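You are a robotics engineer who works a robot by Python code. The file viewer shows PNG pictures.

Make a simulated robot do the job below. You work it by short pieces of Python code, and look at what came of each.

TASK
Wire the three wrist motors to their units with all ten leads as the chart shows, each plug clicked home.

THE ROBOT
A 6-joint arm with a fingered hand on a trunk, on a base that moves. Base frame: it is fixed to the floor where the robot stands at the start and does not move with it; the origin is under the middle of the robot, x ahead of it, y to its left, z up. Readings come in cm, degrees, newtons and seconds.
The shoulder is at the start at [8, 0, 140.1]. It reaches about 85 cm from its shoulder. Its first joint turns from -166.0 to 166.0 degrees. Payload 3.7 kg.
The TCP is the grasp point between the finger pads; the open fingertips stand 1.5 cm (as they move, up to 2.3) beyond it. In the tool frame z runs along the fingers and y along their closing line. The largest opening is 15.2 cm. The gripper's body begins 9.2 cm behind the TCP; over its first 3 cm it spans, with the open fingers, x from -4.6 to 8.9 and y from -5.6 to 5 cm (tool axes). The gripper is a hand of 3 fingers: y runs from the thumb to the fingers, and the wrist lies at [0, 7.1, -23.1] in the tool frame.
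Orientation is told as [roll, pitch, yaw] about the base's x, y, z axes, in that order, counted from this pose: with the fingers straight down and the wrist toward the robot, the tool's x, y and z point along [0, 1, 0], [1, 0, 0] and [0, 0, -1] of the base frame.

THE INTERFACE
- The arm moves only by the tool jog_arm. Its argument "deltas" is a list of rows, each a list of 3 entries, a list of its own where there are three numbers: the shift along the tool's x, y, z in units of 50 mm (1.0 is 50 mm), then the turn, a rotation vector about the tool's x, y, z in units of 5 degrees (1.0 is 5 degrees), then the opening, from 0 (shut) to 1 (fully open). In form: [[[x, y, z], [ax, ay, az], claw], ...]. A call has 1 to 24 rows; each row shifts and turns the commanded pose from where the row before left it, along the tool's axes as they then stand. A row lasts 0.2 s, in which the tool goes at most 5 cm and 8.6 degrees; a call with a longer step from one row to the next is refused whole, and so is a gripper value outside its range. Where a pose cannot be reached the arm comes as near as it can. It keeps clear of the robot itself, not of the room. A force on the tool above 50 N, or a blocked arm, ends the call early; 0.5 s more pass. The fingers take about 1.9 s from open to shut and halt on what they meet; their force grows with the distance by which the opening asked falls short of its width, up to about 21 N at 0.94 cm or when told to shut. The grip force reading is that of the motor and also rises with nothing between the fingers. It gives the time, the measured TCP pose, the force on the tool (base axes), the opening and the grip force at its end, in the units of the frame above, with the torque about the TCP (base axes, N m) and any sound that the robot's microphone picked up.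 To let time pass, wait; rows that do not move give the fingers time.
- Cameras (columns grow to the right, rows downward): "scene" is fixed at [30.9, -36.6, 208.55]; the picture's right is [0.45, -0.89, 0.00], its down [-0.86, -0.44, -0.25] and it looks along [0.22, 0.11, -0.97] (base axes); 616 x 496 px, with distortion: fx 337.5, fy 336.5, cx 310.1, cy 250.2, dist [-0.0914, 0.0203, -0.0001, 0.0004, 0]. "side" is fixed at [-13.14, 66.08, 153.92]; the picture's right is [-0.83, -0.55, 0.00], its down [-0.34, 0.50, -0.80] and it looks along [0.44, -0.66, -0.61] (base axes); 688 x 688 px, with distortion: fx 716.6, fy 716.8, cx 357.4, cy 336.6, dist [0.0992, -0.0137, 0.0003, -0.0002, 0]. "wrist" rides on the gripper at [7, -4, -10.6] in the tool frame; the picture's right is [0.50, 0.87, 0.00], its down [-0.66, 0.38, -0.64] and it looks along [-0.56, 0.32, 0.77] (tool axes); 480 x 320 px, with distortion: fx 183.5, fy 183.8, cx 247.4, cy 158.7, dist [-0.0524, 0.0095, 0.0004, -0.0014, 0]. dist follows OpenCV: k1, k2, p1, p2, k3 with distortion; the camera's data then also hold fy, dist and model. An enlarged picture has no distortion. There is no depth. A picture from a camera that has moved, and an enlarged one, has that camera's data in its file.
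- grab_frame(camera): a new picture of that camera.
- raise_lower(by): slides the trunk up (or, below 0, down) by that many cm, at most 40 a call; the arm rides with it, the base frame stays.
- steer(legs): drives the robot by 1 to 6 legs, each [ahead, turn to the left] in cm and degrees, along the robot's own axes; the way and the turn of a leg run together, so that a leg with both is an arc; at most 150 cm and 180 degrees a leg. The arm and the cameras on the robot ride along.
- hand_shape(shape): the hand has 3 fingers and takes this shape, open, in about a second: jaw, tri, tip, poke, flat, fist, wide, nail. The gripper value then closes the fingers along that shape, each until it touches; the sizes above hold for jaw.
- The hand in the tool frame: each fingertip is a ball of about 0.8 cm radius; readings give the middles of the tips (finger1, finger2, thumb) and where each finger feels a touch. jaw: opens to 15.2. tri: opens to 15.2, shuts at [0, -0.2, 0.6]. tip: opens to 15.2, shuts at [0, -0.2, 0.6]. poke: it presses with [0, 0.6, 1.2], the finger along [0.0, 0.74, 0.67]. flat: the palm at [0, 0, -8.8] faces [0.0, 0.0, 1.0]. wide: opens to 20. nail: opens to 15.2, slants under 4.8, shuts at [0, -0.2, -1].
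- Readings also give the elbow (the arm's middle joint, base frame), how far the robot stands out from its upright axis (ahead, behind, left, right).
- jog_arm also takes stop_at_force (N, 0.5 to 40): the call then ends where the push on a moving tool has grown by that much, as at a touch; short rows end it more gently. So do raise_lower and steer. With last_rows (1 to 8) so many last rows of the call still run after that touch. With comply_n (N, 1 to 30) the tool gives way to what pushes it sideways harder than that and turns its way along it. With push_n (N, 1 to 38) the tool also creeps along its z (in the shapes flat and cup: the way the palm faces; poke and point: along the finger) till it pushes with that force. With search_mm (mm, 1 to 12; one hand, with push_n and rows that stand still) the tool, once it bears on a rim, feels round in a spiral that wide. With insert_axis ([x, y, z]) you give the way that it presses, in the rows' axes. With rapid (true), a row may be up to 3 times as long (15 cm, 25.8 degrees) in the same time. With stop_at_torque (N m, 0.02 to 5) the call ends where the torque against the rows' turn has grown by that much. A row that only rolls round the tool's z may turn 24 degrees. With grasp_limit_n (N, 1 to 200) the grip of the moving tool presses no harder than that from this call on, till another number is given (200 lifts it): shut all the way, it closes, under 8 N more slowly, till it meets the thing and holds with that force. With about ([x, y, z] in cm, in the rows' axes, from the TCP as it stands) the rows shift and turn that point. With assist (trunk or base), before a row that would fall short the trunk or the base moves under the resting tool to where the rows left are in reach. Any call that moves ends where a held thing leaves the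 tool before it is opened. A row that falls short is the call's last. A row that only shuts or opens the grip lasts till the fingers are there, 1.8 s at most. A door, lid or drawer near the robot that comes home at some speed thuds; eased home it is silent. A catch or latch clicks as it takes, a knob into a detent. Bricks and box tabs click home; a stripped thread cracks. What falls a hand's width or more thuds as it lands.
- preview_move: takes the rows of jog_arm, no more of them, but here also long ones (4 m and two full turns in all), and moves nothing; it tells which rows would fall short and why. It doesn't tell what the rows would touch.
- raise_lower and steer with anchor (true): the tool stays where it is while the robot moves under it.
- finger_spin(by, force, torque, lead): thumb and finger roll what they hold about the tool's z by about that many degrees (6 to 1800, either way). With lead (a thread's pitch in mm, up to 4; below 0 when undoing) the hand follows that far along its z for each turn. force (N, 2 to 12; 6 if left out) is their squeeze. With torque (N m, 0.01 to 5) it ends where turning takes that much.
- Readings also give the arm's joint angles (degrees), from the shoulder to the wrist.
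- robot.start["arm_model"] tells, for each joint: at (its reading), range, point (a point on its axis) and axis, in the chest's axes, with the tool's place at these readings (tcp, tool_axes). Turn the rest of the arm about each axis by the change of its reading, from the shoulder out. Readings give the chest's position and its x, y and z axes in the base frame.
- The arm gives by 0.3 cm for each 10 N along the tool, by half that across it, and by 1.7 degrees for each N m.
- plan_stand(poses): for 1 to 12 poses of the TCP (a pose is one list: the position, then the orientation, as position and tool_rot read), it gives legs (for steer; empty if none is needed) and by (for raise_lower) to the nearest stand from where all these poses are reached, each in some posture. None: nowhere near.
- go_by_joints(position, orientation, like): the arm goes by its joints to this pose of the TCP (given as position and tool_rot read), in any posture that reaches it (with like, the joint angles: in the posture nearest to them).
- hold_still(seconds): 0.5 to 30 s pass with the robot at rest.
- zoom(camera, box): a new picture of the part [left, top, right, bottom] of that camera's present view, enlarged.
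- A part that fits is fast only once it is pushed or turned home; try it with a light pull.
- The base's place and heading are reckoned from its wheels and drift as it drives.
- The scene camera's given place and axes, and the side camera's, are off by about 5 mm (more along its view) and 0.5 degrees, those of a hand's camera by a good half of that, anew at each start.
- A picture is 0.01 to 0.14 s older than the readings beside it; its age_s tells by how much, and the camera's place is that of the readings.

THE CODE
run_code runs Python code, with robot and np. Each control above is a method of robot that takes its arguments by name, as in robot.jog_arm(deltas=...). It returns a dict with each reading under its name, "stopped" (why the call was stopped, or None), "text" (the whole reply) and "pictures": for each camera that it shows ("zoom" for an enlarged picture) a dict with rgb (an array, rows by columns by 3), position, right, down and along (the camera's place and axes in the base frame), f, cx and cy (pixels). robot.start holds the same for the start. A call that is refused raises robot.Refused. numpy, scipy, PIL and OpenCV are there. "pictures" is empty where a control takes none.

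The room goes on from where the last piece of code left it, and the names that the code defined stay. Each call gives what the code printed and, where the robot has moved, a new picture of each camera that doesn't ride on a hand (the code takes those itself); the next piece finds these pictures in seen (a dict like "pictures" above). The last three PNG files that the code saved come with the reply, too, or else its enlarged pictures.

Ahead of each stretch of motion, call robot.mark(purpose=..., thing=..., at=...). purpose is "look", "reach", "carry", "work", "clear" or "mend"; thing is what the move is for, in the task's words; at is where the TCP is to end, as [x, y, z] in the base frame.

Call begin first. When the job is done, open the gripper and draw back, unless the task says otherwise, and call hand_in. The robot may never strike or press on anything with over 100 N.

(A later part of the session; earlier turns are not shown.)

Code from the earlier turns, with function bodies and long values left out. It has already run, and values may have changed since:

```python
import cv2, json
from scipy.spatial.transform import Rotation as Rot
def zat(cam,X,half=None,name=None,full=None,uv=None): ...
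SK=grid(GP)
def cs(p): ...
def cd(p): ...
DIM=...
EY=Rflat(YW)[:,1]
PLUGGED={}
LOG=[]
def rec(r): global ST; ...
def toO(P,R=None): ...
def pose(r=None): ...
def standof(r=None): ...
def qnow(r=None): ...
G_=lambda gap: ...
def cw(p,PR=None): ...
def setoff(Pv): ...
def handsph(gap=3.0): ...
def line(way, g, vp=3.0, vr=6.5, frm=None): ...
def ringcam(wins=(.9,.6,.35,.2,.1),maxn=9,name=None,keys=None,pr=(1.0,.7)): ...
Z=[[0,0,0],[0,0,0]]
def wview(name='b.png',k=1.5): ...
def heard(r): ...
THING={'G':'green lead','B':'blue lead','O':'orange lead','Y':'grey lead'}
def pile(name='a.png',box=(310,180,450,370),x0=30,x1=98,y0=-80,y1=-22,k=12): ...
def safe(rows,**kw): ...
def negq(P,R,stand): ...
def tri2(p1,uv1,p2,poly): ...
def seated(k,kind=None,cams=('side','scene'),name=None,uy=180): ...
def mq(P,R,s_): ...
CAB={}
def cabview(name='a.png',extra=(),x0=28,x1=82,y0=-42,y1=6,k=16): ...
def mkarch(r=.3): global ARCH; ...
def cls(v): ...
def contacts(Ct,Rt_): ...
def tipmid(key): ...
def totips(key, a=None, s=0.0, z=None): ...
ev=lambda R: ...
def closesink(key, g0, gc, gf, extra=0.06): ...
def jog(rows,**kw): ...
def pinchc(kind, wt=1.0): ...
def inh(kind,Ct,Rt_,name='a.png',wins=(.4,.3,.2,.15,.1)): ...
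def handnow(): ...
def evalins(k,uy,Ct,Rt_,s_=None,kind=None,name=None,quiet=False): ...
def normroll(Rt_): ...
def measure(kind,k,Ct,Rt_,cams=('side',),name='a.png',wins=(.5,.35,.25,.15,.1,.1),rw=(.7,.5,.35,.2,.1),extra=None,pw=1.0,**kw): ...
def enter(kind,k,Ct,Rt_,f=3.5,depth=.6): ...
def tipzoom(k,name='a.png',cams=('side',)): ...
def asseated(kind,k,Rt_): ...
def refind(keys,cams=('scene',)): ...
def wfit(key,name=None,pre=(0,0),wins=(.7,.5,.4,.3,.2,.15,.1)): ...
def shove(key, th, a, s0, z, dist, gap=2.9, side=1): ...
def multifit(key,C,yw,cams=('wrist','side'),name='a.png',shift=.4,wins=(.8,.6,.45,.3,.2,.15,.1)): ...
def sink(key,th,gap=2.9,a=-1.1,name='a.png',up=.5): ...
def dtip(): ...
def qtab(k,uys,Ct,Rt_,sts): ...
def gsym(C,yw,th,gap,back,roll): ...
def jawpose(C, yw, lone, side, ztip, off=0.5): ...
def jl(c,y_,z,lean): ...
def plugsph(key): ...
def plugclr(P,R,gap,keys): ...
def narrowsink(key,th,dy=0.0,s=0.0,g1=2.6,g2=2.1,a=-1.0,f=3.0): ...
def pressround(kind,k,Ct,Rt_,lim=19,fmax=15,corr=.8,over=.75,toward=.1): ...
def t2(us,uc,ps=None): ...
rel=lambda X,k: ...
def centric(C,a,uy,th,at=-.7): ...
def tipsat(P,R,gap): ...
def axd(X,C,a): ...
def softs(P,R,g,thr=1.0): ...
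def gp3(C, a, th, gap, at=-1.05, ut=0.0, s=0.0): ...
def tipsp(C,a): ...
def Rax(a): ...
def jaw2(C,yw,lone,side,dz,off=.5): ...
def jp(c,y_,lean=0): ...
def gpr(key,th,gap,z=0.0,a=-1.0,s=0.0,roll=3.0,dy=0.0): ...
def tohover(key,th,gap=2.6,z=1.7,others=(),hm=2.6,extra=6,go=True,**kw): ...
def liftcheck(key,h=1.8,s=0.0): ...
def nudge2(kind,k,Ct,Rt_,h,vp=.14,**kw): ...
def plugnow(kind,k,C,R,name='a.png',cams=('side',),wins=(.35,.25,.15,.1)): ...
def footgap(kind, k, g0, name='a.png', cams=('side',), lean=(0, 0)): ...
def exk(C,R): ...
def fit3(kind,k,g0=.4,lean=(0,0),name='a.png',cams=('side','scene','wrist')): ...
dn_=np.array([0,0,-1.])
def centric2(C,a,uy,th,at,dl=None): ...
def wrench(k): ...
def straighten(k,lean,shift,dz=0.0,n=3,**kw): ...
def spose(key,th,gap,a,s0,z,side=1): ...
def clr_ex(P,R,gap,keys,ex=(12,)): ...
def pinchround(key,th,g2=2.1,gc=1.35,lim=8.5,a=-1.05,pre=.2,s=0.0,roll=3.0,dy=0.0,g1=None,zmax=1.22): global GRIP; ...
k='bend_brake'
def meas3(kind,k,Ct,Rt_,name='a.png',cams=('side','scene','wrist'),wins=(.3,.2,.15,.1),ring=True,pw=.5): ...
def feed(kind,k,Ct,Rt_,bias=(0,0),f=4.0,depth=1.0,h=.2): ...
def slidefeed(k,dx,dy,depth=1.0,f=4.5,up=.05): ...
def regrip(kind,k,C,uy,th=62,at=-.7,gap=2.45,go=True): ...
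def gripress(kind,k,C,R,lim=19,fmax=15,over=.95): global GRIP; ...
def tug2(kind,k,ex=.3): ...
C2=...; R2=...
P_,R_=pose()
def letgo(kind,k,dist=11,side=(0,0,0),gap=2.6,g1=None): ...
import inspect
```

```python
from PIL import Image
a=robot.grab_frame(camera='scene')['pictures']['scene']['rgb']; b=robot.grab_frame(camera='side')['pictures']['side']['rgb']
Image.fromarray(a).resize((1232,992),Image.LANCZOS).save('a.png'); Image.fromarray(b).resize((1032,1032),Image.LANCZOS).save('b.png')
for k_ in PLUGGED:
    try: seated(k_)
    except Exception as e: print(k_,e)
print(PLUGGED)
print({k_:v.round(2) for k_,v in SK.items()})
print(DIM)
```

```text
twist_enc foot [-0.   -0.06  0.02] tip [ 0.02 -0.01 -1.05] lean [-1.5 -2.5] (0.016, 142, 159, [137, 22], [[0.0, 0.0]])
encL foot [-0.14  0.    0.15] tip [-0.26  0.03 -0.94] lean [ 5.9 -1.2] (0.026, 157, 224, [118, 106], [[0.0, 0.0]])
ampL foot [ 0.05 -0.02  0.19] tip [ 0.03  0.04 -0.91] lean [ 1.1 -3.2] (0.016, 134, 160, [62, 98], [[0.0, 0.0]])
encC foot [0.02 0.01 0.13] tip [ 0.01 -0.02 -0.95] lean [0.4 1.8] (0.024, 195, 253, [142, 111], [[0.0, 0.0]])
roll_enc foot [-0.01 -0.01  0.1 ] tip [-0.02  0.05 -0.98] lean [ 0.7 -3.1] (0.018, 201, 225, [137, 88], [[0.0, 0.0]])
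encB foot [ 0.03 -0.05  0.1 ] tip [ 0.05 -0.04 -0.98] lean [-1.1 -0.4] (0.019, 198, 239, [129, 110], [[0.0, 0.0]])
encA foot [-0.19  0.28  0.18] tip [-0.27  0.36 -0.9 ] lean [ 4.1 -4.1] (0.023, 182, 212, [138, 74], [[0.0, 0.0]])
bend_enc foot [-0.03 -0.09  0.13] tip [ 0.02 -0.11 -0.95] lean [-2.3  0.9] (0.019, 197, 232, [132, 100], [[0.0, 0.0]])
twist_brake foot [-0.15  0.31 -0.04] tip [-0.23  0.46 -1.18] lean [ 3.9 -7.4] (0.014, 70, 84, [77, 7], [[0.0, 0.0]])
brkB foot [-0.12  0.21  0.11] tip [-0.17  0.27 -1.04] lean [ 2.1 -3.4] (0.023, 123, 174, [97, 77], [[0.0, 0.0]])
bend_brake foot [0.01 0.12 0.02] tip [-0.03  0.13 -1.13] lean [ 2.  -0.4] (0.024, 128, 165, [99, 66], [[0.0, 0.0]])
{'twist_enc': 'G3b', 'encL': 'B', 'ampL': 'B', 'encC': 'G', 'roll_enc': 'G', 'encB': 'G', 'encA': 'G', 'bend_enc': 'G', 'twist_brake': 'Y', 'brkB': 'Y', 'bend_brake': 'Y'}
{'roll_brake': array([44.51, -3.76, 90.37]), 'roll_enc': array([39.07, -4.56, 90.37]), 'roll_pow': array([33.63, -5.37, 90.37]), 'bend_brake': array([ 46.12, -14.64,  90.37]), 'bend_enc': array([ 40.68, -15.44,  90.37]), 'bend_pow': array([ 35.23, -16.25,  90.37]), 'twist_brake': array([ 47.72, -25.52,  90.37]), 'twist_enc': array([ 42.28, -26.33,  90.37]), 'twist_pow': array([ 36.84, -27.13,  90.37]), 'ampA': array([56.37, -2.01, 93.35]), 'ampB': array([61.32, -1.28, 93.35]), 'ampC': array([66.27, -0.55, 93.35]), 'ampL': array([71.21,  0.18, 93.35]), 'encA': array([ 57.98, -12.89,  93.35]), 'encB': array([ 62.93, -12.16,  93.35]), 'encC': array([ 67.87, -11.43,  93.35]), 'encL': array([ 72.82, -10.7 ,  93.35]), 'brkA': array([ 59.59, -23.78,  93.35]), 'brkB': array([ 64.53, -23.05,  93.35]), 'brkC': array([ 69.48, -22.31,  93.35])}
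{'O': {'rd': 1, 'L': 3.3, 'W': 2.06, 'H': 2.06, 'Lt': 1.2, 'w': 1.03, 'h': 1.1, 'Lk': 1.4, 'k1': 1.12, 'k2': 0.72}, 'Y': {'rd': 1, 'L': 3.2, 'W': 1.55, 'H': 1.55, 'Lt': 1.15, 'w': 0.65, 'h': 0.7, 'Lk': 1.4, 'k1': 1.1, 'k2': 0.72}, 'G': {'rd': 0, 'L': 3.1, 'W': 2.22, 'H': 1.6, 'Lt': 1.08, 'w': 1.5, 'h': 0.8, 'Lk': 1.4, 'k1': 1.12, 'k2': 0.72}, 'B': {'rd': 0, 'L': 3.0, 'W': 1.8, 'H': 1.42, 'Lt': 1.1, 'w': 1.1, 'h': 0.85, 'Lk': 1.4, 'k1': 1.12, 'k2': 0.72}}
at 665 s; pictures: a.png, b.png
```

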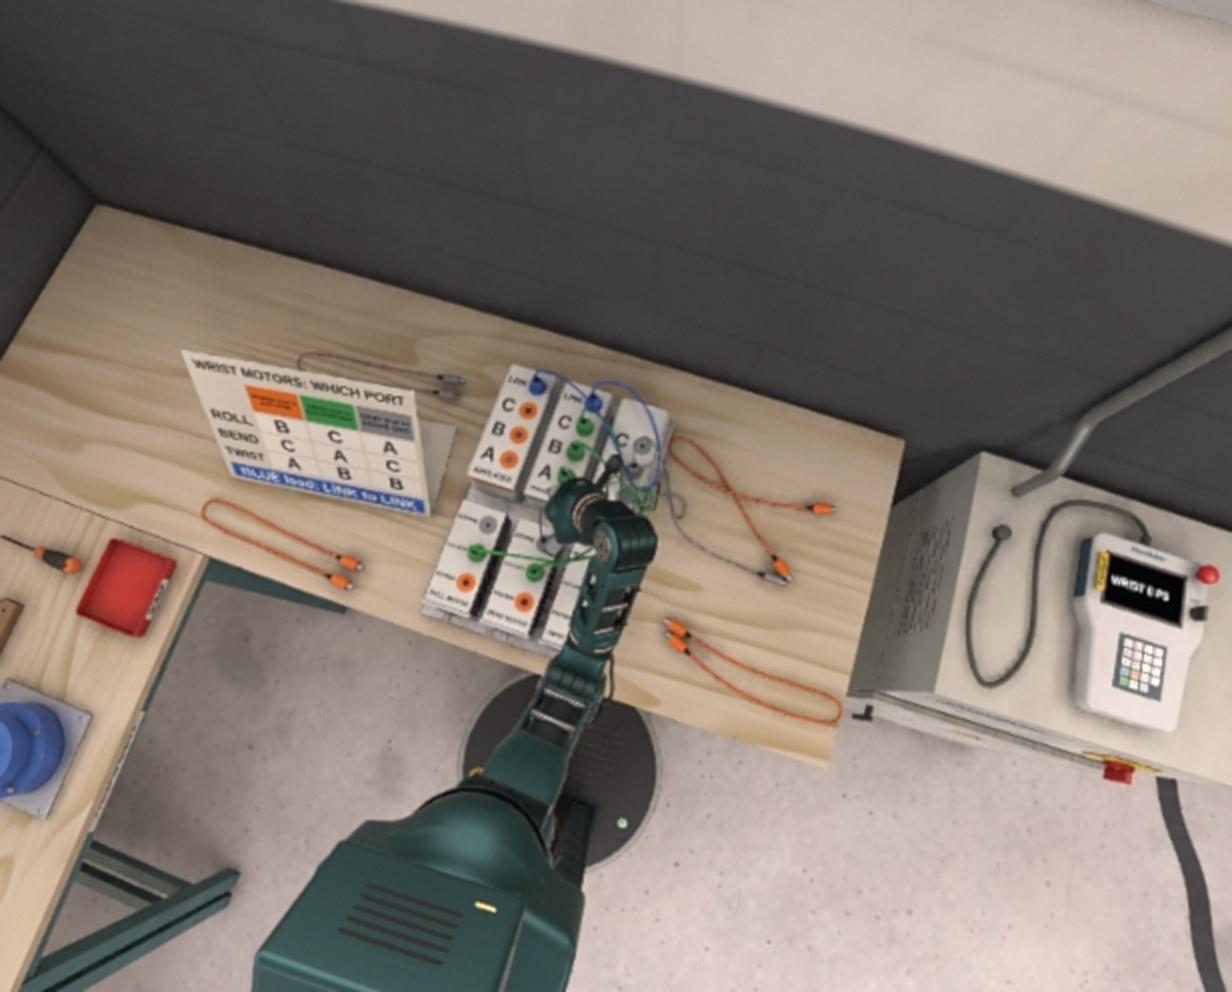

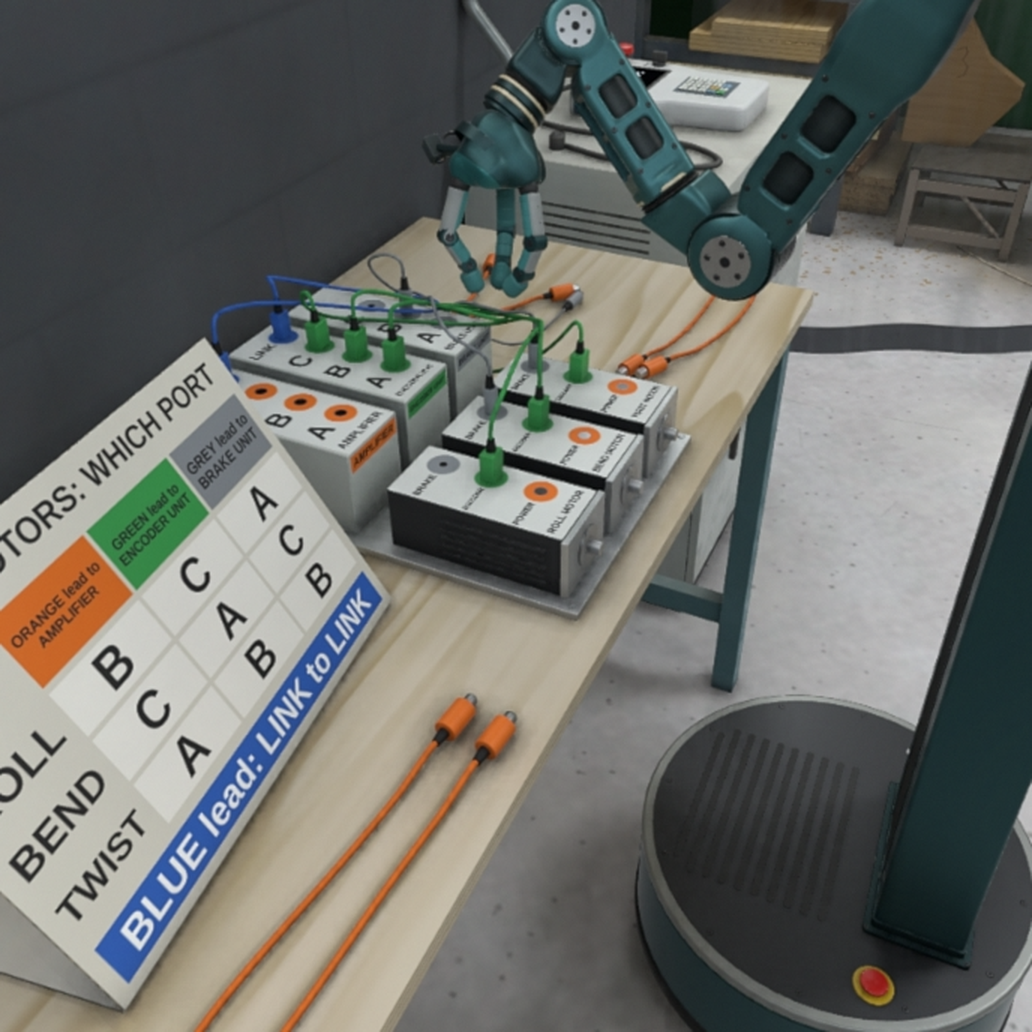

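```python
X=SK['brkB']+[0,0,3]
p=zat('scene',X,half=52); q_=zat('side',X,half=70)
im=np.hstack([cv2.resize(p['rgb'],(870,700),interpolation=cv2.INTER_CUBIC),cv2.resize(q_['rgb'],(700,700),interpolation=cv2.INTER_CUBIC)])
Image.fromarray(im).save('a.png'); wview('b.png',2); cabview('c.png')
print({k_:v.round(1).tolist() for k_,v in CAB.items()})
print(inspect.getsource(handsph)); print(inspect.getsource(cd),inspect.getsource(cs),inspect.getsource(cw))
```

```text
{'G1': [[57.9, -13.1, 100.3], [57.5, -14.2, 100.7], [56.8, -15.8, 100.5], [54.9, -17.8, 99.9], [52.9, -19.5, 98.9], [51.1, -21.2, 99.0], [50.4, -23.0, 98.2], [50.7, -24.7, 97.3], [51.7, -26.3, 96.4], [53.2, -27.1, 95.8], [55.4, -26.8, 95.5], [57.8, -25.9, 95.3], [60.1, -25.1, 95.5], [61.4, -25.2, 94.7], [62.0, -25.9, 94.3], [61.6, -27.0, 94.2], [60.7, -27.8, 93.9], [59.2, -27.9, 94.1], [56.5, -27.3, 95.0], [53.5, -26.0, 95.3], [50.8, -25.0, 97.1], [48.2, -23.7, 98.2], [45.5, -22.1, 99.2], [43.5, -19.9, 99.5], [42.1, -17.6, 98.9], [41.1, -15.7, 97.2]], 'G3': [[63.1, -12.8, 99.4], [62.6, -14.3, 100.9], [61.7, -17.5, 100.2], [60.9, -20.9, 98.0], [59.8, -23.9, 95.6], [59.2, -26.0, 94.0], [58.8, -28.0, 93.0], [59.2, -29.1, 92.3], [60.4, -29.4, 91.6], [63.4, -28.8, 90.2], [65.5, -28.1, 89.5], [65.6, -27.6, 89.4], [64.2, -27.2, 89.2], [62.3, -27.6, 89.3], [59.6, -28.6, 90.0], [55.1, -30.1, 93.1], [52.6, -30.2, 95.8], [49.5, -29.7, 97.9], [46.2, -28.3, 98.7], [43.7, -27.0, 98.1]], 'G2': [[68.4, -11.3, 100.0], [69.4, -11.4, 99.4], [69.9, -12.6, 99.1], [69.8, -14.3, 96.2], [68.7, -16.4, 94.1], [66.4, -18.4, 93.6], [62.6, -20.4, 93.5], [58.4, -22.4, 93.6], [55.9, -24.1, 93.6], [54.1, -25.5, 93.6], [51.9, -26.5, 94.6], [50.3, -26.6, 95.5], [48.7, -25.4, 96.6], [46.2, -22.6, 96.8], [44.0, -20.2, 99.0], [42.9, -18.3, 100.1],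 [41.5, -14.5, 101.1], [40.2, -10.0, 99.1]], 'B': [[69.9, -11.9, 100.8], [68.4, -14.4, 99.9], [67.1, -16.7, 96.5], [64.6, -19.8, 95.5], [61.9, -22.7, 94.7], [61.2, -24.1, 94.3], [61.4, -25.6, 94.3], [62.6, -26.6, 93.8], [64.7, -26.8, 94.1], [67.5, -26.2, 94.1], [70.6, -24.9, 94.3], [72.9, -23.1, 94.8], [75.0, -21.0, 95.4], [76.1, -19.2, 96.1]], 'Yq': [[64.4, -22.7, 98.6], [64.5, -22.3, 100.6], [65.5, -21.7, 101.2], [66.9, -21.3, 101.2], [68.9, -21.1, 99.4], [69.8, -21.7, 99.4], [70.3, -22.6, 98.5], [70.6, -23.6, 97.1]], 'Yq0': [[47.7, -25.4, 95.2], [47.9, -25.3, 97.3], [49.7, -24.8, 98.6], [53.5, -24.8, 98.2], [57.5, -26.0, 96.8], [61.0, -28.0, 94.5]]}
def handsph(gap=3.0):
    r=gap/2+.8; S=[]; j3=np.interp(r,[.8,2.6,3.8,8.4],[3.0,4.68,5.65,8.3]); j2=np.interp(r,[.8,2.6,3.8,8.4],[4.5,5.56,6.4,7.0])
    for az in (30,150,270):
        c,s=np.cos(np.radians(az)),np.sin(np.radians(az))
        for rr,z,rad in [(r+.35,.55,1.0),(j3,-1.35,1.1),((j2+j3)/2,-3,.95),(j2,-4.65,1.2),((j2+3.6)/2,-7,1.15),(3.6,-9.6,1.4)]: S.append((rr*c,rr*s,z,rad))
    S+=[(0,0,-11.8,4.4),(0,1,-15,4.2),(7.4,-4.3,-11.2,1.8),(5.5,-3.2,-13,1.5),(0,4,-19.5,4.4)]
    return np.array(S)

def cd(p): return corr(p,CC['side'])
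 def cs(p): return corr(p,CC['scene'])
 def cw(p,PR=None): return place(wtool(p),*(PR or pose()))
at 665 s; pictures: a.png, b.png, c.png
```

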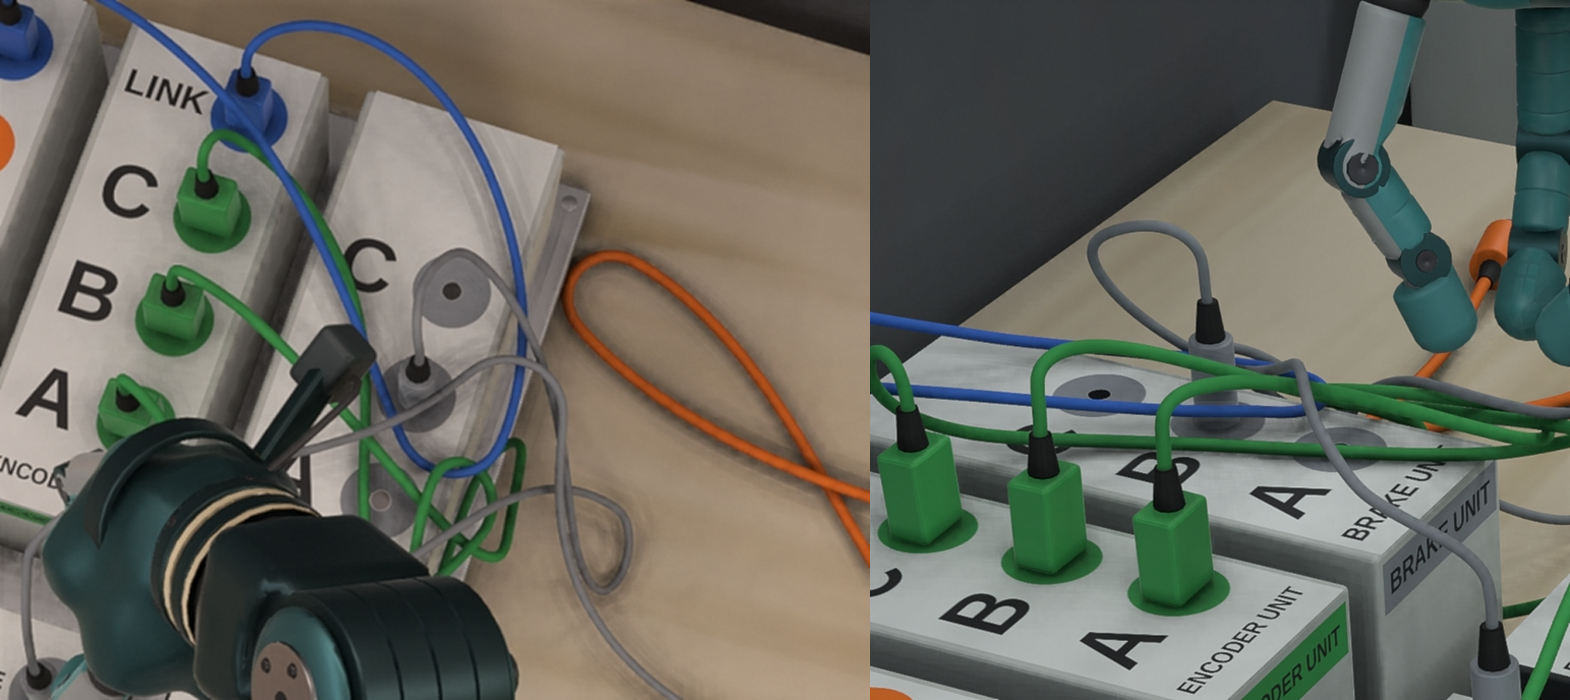

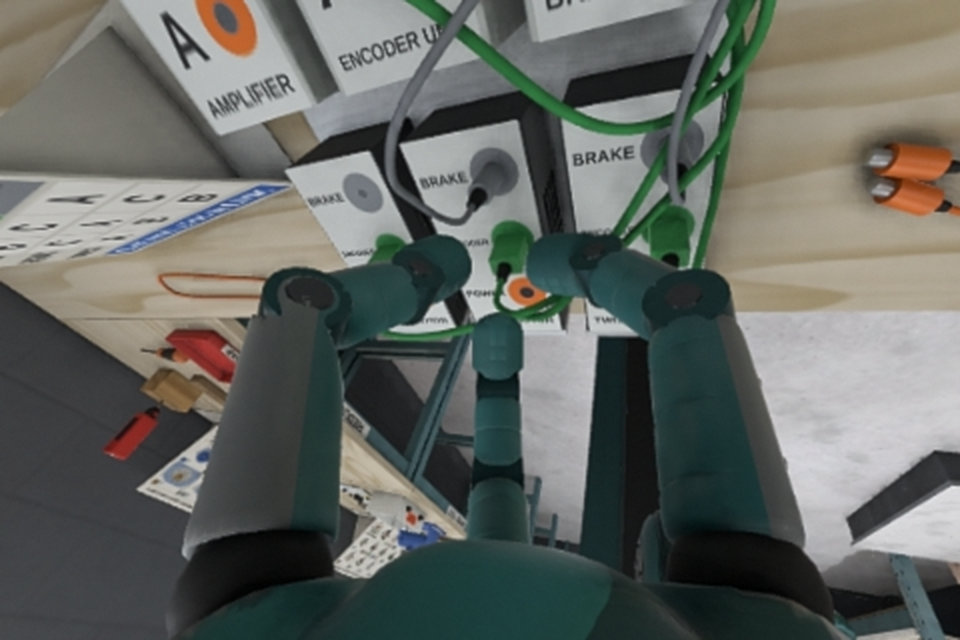

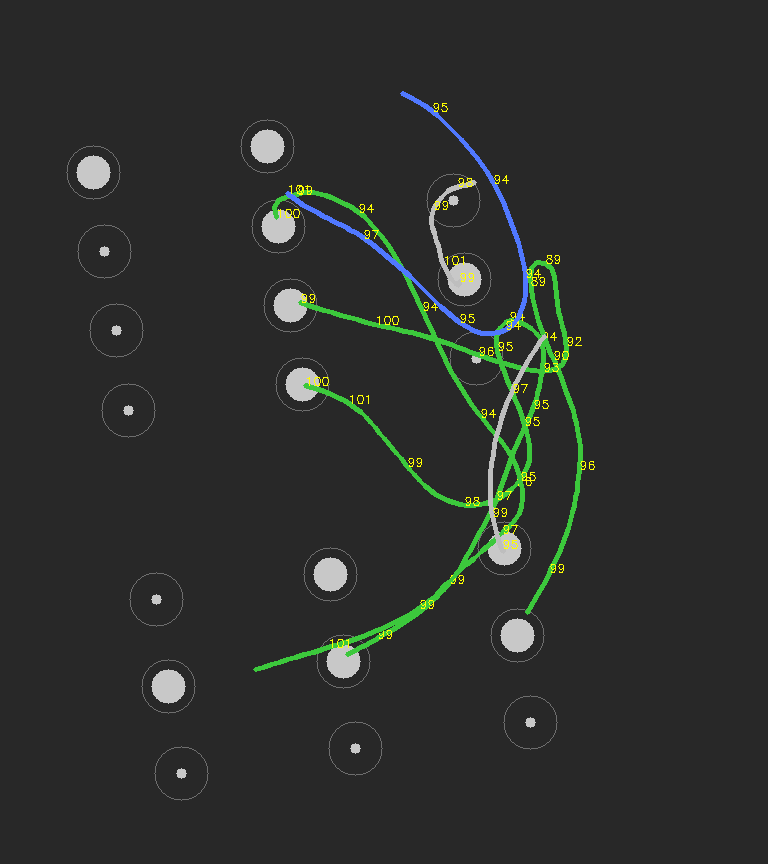

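```python
psc=cs(p); psd=cd(q_)
kx=p['rgb'].shape[1]/870; ky=q_['rgb'].shape[1]/700
pS=np.array([(290,455),(340,440),(385,425),(420,405),(455,378),(490,360),(520,362),(545,380),(557,410),(560,460)])*kx
pD=(np.array([(1495,620),(1485,570),(1450,535),(1390,505),(1345,470),(1315,425),(1303,385),(1297,362),(1285,360),(1260,365)])-[870,0])*ky
for u in pS: print(tri2(psc,u,psd,pD), rel(tri2(psc,u,psd,pD)[0],'brkB'))
p1=zat('scene',SK['brkB']+[0,0,3],half=20); p2=zat('side',SK['brkB']+[0,0,3],half=32)
im=np.hstack([cv2.resize(p1['rgb'],(870,700),interpolation=cv2.INTER_CUBIC),cv2.resize(p2['rgb'],(700,700),interpolation=cv2.INTER_CUBIC)])
Image.fromarray(im).save('a.png')
```

```text
(array([ 58.5, -20.2,  98.6]), np.float64(0.6)) [-5.55  3.7   5.25]
(array([ 60.3, -21.6,  97.5]), np.float64(0.2)) [-3.98  2.05  4.15]
(array([ 62. , -22.8,  96.4]), np.float64(0.2)) [-2.47  0.61  3.05]
(array([ 63.6, -23.6,  95.8]), np.float64(17.4)) [-1.   -0.41  2.45]
(array([ 65.5, -24.4,  95.2]), np.float64(45.1)) [ 0.76 -1.48  1.85]
(array([ 67.1, -25.3,  94.6]), np.float64(62.2)) [ 2.21 -2.61  1.25]
(array([ 67.8, -26.4,  93.9]), np.float64(56.6)) [ 2.74 -3.8   0.55]
(array([ 67.8, -27.6,  93.1]), np.float64(33.3)) [ 2.57 -4.98 -0.25]
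(array([ 67. , -28.7,  92.6]), np.float64(0.5)) [ 1.62 -5.95 -0.75]
(array([ 65.6, -29.6,  90.6]), np.float64(0.0)) [ 0.1  -6.64 -2.75]
at 665 s; pictures: a.png
```

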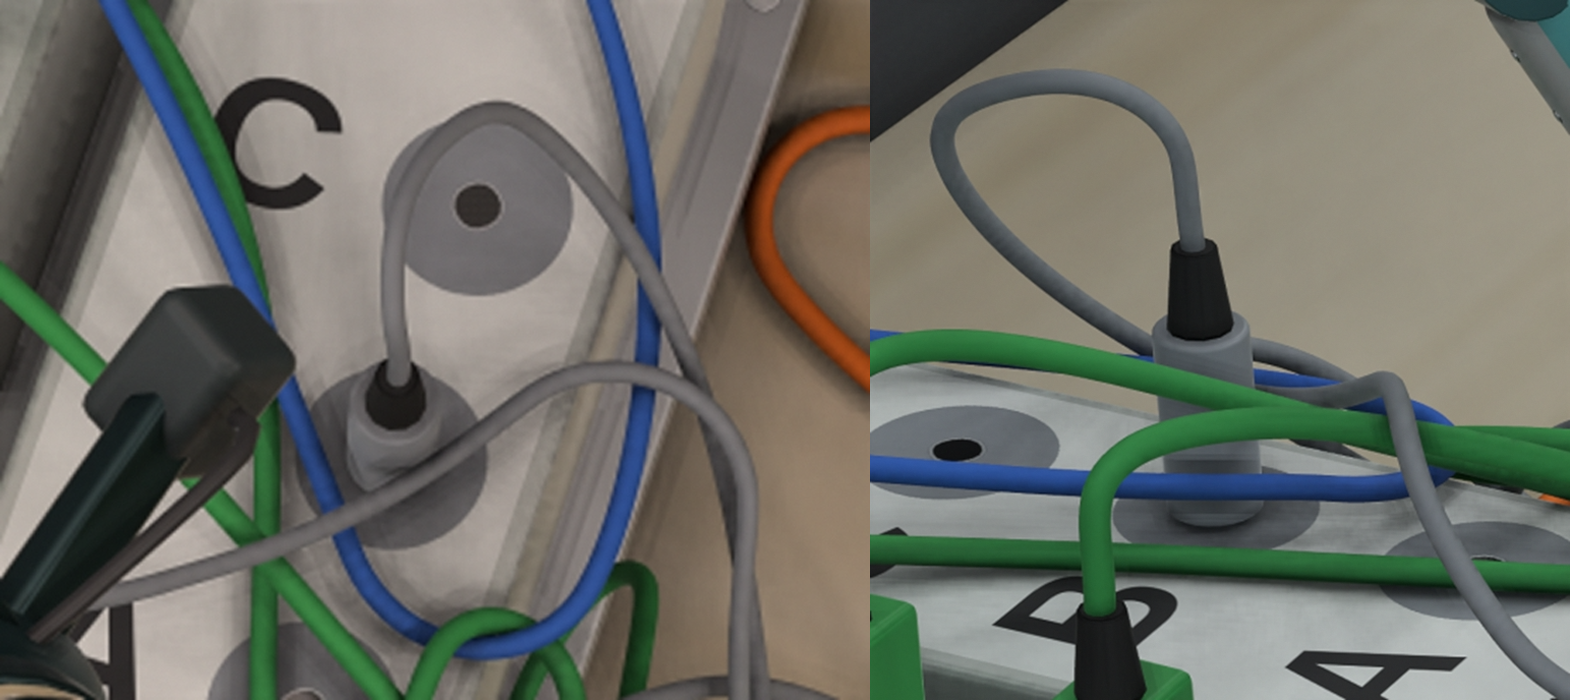

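```python
CAB['Yp']=np.array([(46.0,-14.5,95.4),(46.0,-14.0,97.5),(48,-13.2,98.8),(51,-14.5,99.2),(55,-17.6,99.2),(58.5,-20.2,98.6),(60.3,-21.6,97.5),(62,-22.8,96.4),(63.7,-23.8,95.5),(65.5,-24.6,95.0),(67.1,-25.3,94.8),(67.8,-26.4,94.5)])
mkarch()
k='brkB'; C=SK[k]+[0,0,1.68]
for uy in (270,285,300):
    for th in (75,82,90):
        Pt,Rt=centric2(C,dn_,uy,th,-.75); q=negq(Pt,Rt,standof())
        print(uy,th,mq(Pt,Rt,standof()),None if q is None else q.round(),softs(Pt,Rt,2.45,.3),softs(Pt+[0,0,3],Rt,2.45,.3)[0])
print(qnow())
```

```text
270 75  25/ 14/ 8 [ 11.  35.   0.  73.  38. -76. 147.] ({'G3': (-0.4, 7), 'B': (-0.1, 6), 'Yq': (-1.0, 14), 'Yp': (-0.6, 6)}, {'units': (0.8, 0), 'brkB': (0.3, 12)}) {'Yq': (-0.7, 13)}
270 82  23/ 14/ 8 [  8.  35.   0.  76.  30. -77. 149.] ({'G3': (-0.8, 7), 'B': (-0.2, 6), 'Yq': (-0.9, 14), 'Yp': (-0.7, 7)}, {'units': (1.1, 0), 'brkB': (0.3, 6)}) {'Yq': (-0.8, 13)}
270 90  22/ 14/ 7 [  4.  35.   0.  78.  20. -78. 150.] ({'G3': (-1.2, 7), 'B': (-0.4, 6), 'Yq': (-0.3, 14), 'Yp': (-0.9, 7)}, {'units': (1.4, 0), 'brkB': (0.3, 0)}) {'Yq': (-0.7, 13)}
285 75  33/ 16/ 9 [ 12.  41.   0.  62.  45. -82. 132.] ({'G3': (0.2, 7), 'B': (0.1, 6), 'Yq': (-0.4, 14), 'Yp': (-1.1, 6)}, {'units': (0.8, 0), 'brkB': (0.3, 6)}) {'Yq': (-0.4, 13)}
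285 82  32/ 15/ 8 [ 10.  39.   0.  68.  38. -83. 134.] ({'G3': (-0.1, 7), 'B': (-0.0, 6), 'Yq': (0.1, 14), 'Yp': (-1.0, 6)}, {'units': (1.1, 0), 'brkB': (0.3, 12)}) {'Yq': (-0.2, 13)}
285 90  32/ 14/ 8 [  6.  37.   0.  74.  29. -83. 135.] ({'G3': (-0.5, 7), 'B': (-0.2, 6), 'Yp': (-0.8, 6)}, {'units': (1.4, 0), 'brkB': (0.3, 0)}) {'Yq': (0.1, 13)}
300 75  27/ 17/11 [ 12.  48.   0.  47.  48. -88. 116.] ({'Yp': (-1.0, 0)}, {'units': (0.8, 0), 'brkB': (0.3, 6)}) {}
300 82  26/ 16/10 [ 10.  44.   0.  58.  43. -89. 119.] ({'B': (0.2, 12), 'Yp': (-0.8, 6)}, {'units': (1.1, 0), 'brkB': (0.3, 12)}) {}
300 90  27/ 15/ 8 [  7.  40.   0.  68.  36. -88. 120.] ({'G3': (0.1, 7), 'B': (0.1, 6), 'Yp': (-0.7, 6)}, {'units': (1.4, 0), 'brkB': (0.3, 0)}) {}
[   6.2   20.     0.   118.7   44.5 -104.9  160.8]
at 665 s; pictures: none, as the robot has not moved
```

```python
Pt,Rt=centric2(C,dn_,300,82,-.75); P_,R_=pose()
Ph=Pt+[0,0,7.5]; way=[((P_+Ph)/2+[0,0,.8],R_@Rot.from_rotvec(Rot.from_matrix(R_.T@Rt).as_rotvec()/2).as_matrix()),(Ph,Rt)]
robot.mark(purpose='reach',thing=THING['Y'],at=toO(Pt).tolist())
r=safe(line(way,G_(2.6),vp=2.6,vr=5))
Pv,Rv,pc=ringcam(wins=(.7,.5,.35,.2,.1)); setoff(Pv); wview('b.png',2); print(rel(pose()[0],k))
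C2,R2=fit3('Y',k,.1)
```

```text
rings {'brkC': 60, 'brkB': 29, 'encC': 29, 'brkA': 18, 'encB': 53, 'encA': 40, 'ampC': 72, 'ampB': 72, 'ampA': 72} res 0.007 seen-read [ 0.04 -0.23  0.15] rot [ 0.09 -0.01 -0.44]
[ 0.04 -0.35 10.6 ]
rings {'brkC': 62, 'brkB': 30, 'encC': 28, 'brkA': 16, 'encB': 53, 'encA': 40, 'ampC': 72, 'ampB': 72, 'ampA': 72} res 0.007 seen-read [ 0.   -0.   -0.01] rot [ 0.1   0.01 -0.43]
foot [0.   0.01 0.12] lean [-0.3  0.1] (0.018, 175, 216, [97, 17, 102], [[-0.0, -0.04], [-0.01, 0.03]])
theta 81.2 side -0.5 roll 0.1 tips(a,s,u) [[-8.0, -0.12, 2.49], [-8.4, -2.0, -0.71], [-8.45, 1.69, -0.78]] []
at 667 s; pictures: scene, side, b.png, a.png
```

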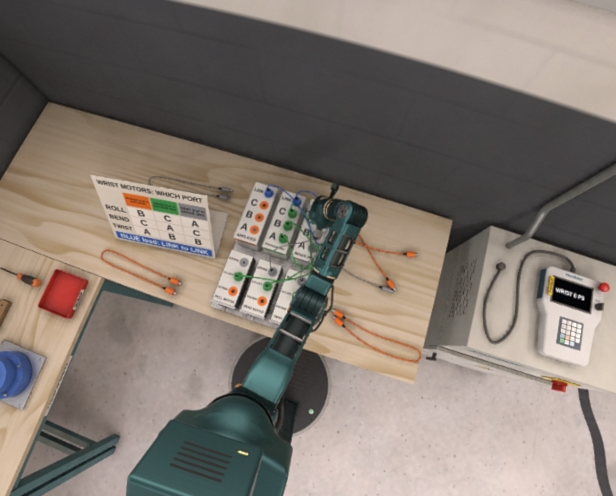

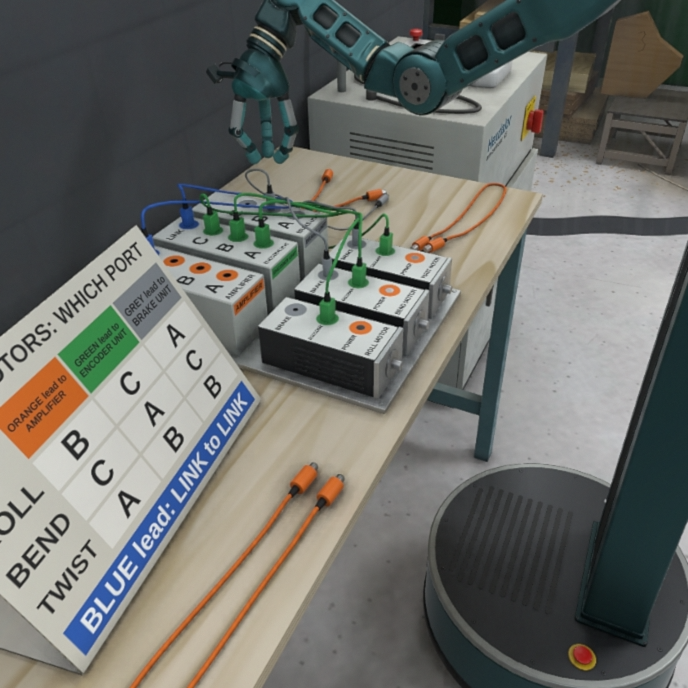

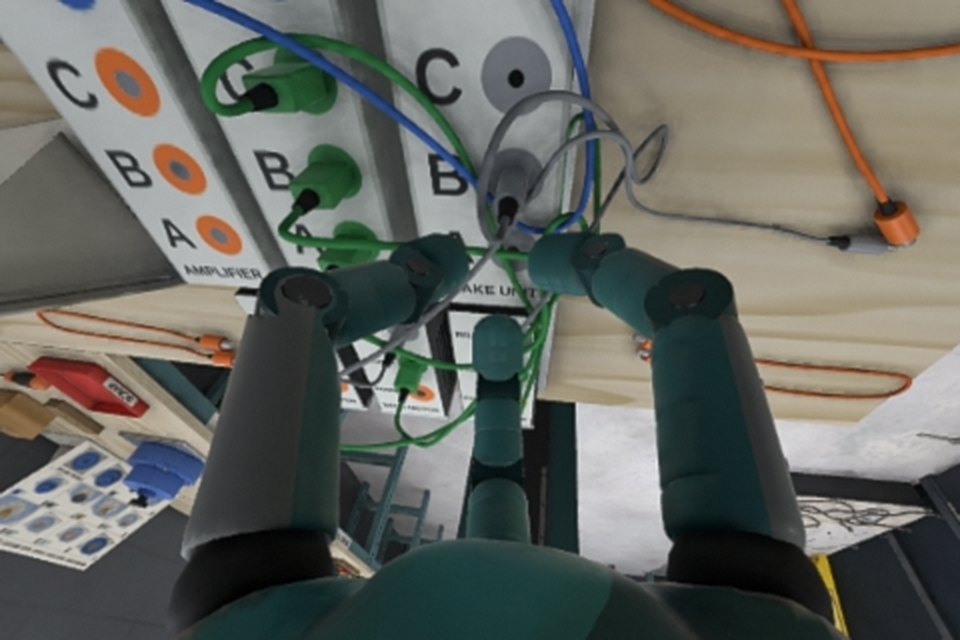

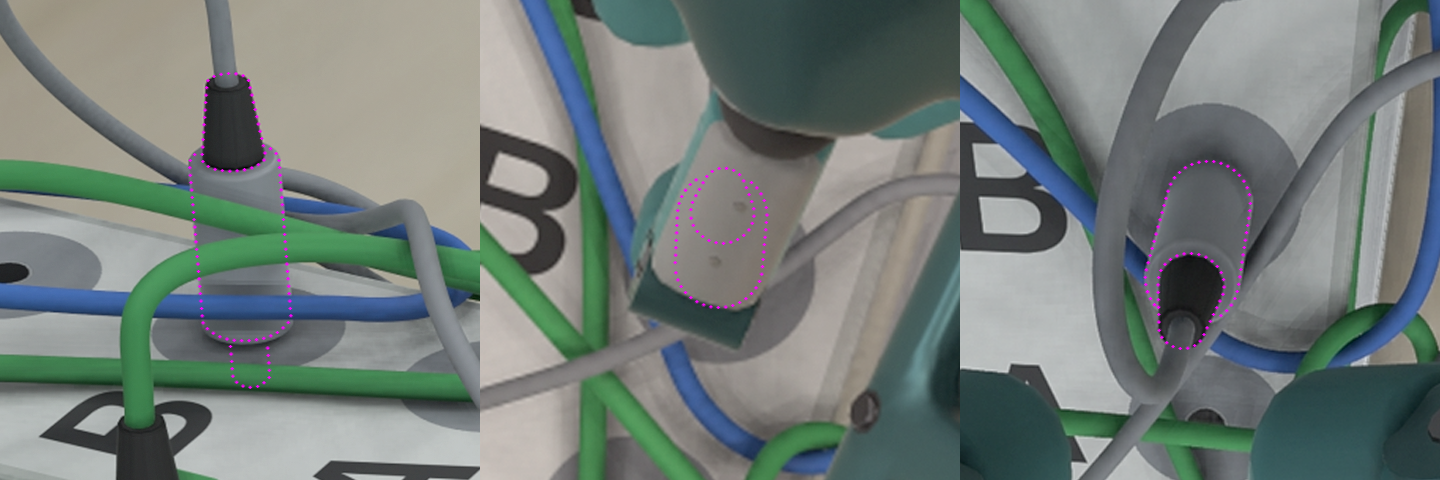

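```python
C=SK[k]+[0,0,1.72]; Pt,Rt=centric2(C,dn_,300,82,-.75)
r=jog(line([(Pt+[0,0,2.6],Rt),(Pt,Rt)],G_(2.6),vp=[1.6,.7]),stop_at_force=4); print(r['force'],r.get('touch'))
C2,R2=fit3('Y',k,.1); wview('b.png',2)
```

```text
[0.0, 0.1, 0.8] None
rings {'brkC': 64, 'brkB': 10, 'encC': 28, 'encB': 44, 'ampB': 60, 'ampA': 72, 'twist_brake': 11} res 0.007 seen-read [ 0.03  0.06 -0.16] rot [ 0.21  0.04 -0.46]
foot [0.   0.01 0.12] lean [-0.4  0.2] (0.025, 173, 229, [91, 17, 121], [[-0.02, -0.01], [-0.01, 0.01]])
theta 81.8 side -0.1 roll 0.0 tips(a,s,u) [[-0.58, 0.02, 2.29], [-0.93, -1.86, -0.91], [-1.01, 1.84, -0.98]] []
at 671 s; pictures: scene, side, a.png, b.png
```

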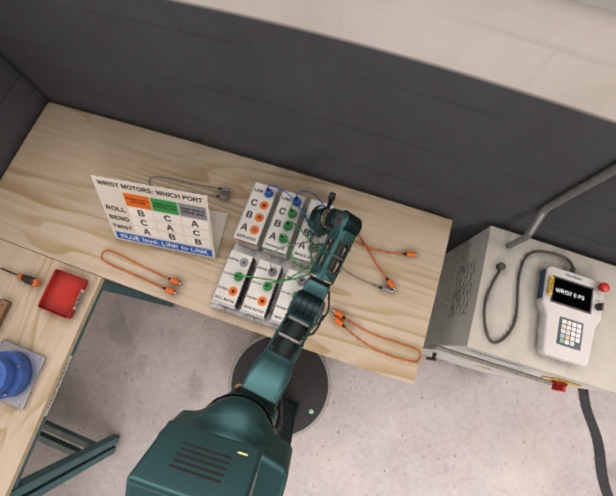

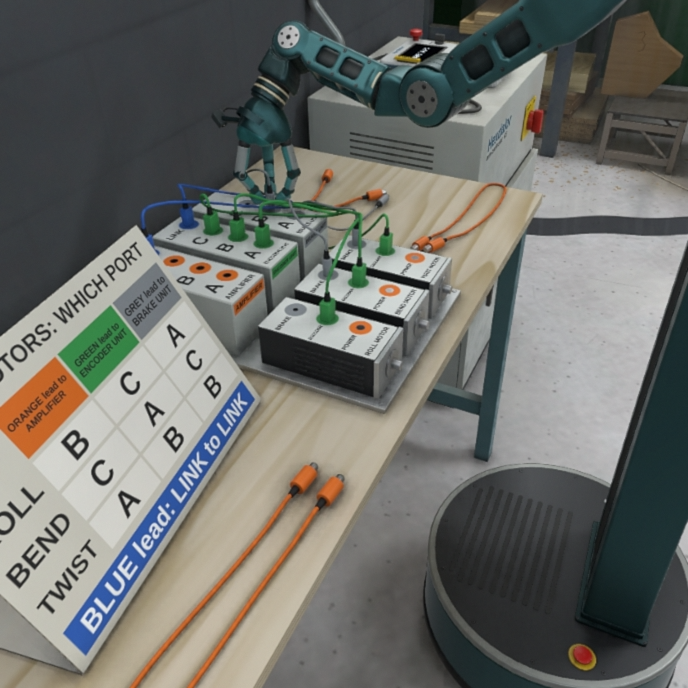

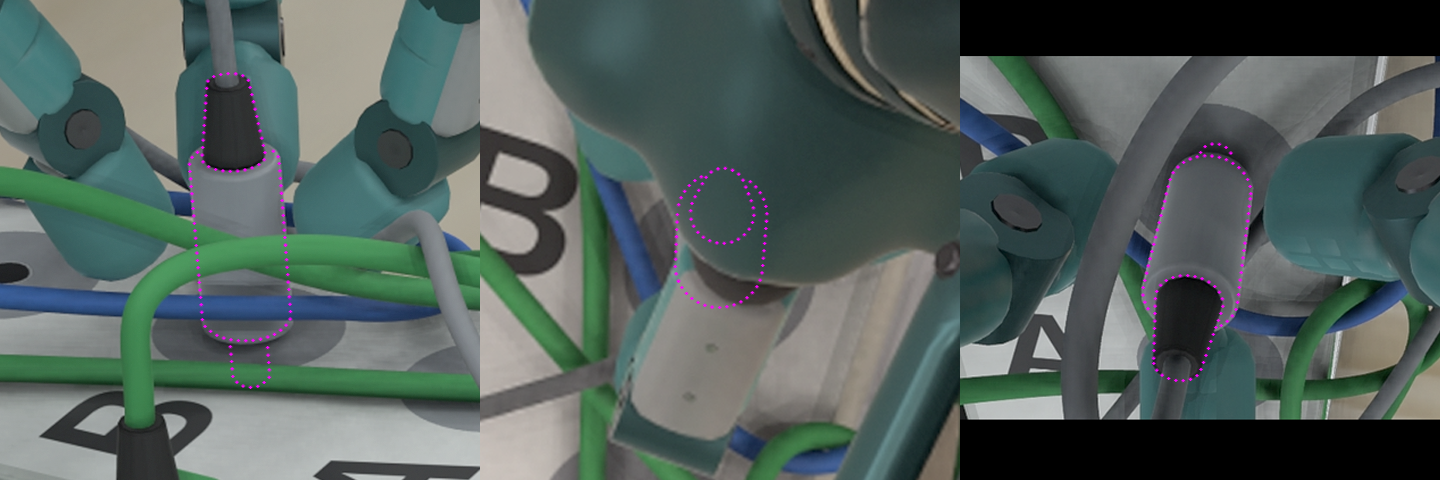

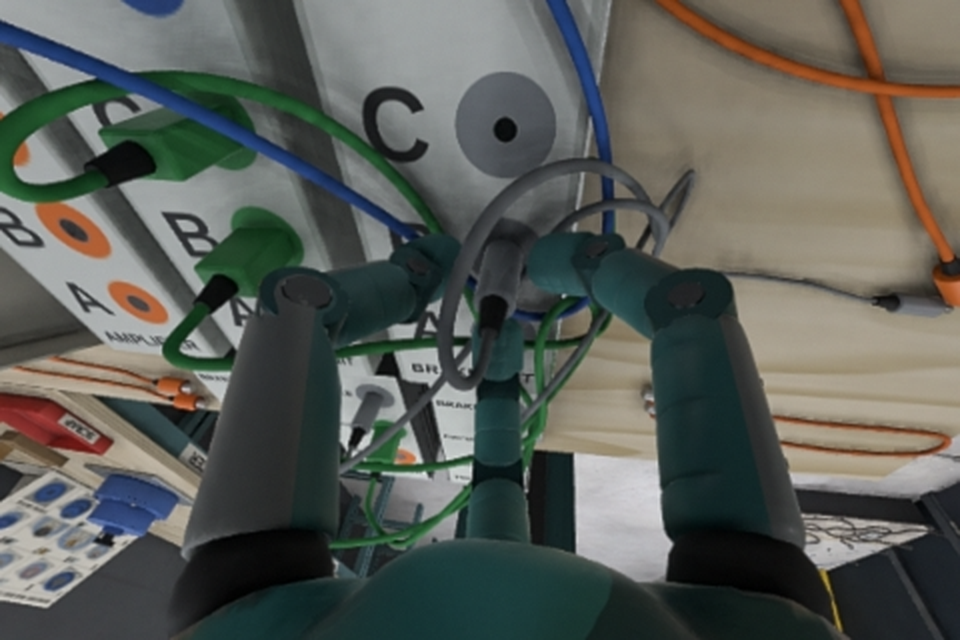

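```python
GRIP=G_(.3); robot.mark(purpose='work',thing=THING['Y'],at=toO(pose()[0]+[0,0,.4]).tolist())
r=jog([Z+[0.0]]*4,grasp_limit_n=19); print('grip',wrench(k),r['finger_force'],dtip(),r.get('touch'),heard(r))
Fz,g_,C2,R2=tug2('Y',k,.3); print(Fz,g_)
```

```text
grip (array([0.4, 0.3, 0.3]), array([-2.,  1.,  0.])) 10.5 2.31 [[0.45, 0.46, 0.58], [-0.86, 0.49, 0.62], [-0.07, -0.71, 0.65]] []
tug [0.15, 0.15, -4.69] []
rings {'brkC': 72, 'encC': 24, 'encB': 52, 'encA': 19, 'ampB': 60, 'ampA': 72, 'twist_brake': 8} res 0.007 seen-read [-0.08 -0.02 -0.05] rot [ 0.21  0.08 -0.48]
foot [-0.01  0.    0.12] lean [-0.7 -0.4] (0.018, 129, 174, [75, 15, 84], [[-0.01, 0.01], [-0.0, 0.02]])
theta 82.2 side -0.7 roll 0.1 tips(a,s,u) [[-0.67, 0.16, 1.27], [-0.94, -1.07, -0.72], [-0.92, 1.23, -0.57]] [([-0.79, -0.03, 0.67], 88), ([-0.87, -0.69, -0.47], -35), ([-0.85, 0.64, -0.3], -25)]
-4.69 0.12
at 674 s; pictures: scene, side, a.png
```

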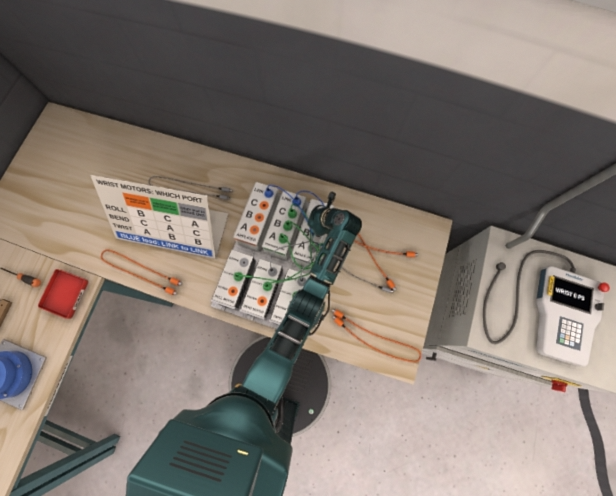

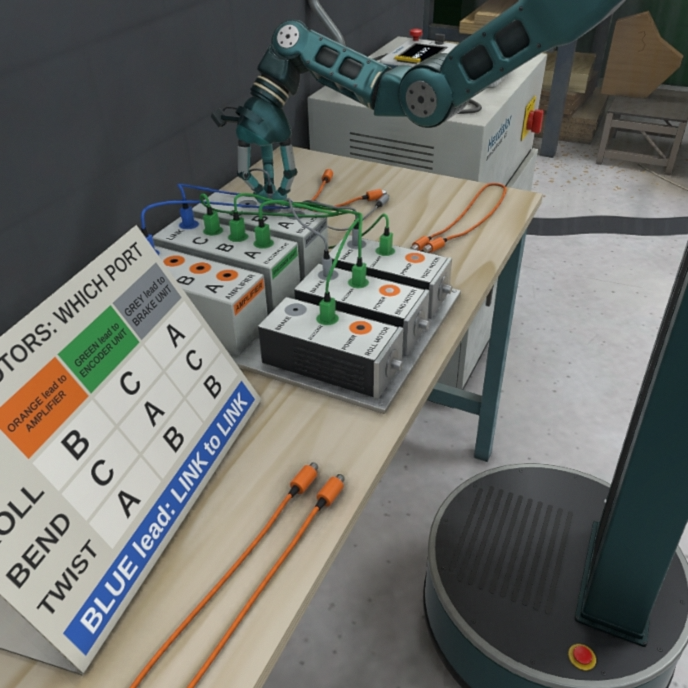

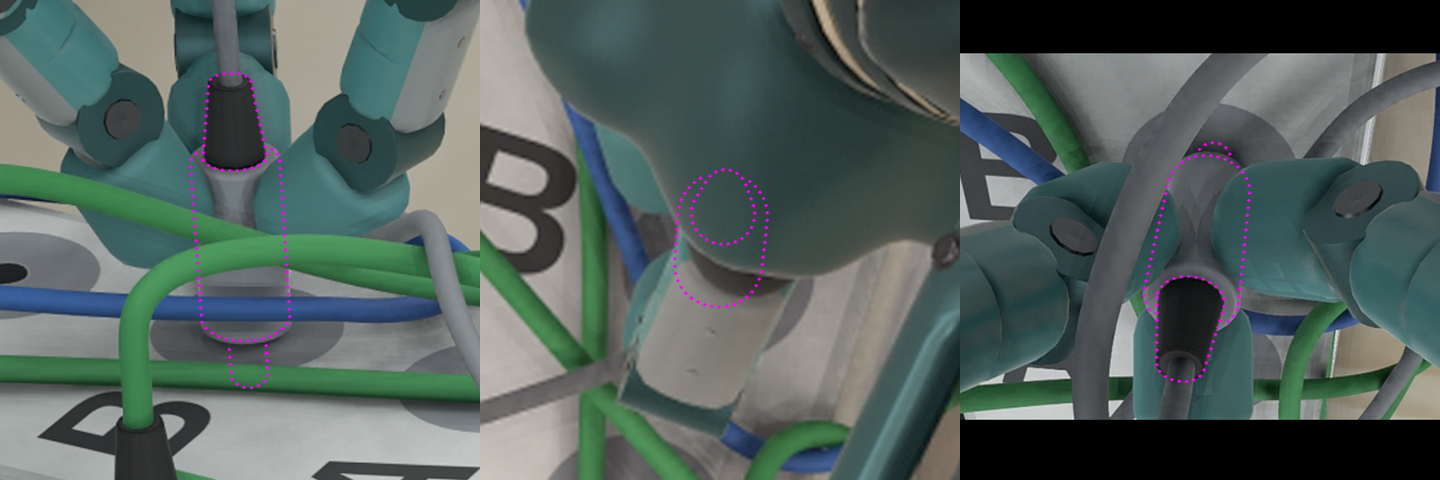

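```python
P_,R_=pose(); r=jog(line([(P_+[0,0,.2],R_)],0.0,vp=.15)+[Z+[0.0]]*2); print(r.get('mean force'),heard(r)); C2,R2=fit3('Y',k,.1)
```

```text
[0.17, 0.26, -7.05] []
rings {'brkC': 70, 'brkB': 15, 'encC': 28, 'encB': 52, 'encA': 19, 'ampB': 60, 'ampA': 72, 'twist_brake': 8} res 0.007 seen-read [ 0. -0.  0.] rot [ 0.18  0.05 -0.48]
foot [-0.    0.    0.12] lean [-0.7 -0.9] (0.013, 129, 172, [75, 13, 84], [[-0.03, -0.01], [-0.02, 0.02]])
theta 82.6 side -1.0 roll 0.1 tips(a,s,u) [[-0.72, 0.17, 1.27], [-0.98, -1.07, -0.73], [-0.95, 1.23, -0.58]] [([-0.71, 0.01, 0.73], 89), ([-0.91, -0.71, -0.35], -27), ([-0.89, 0.64, -0.42], -33)]
at 675 s; pictures: scene, side, a.png
```

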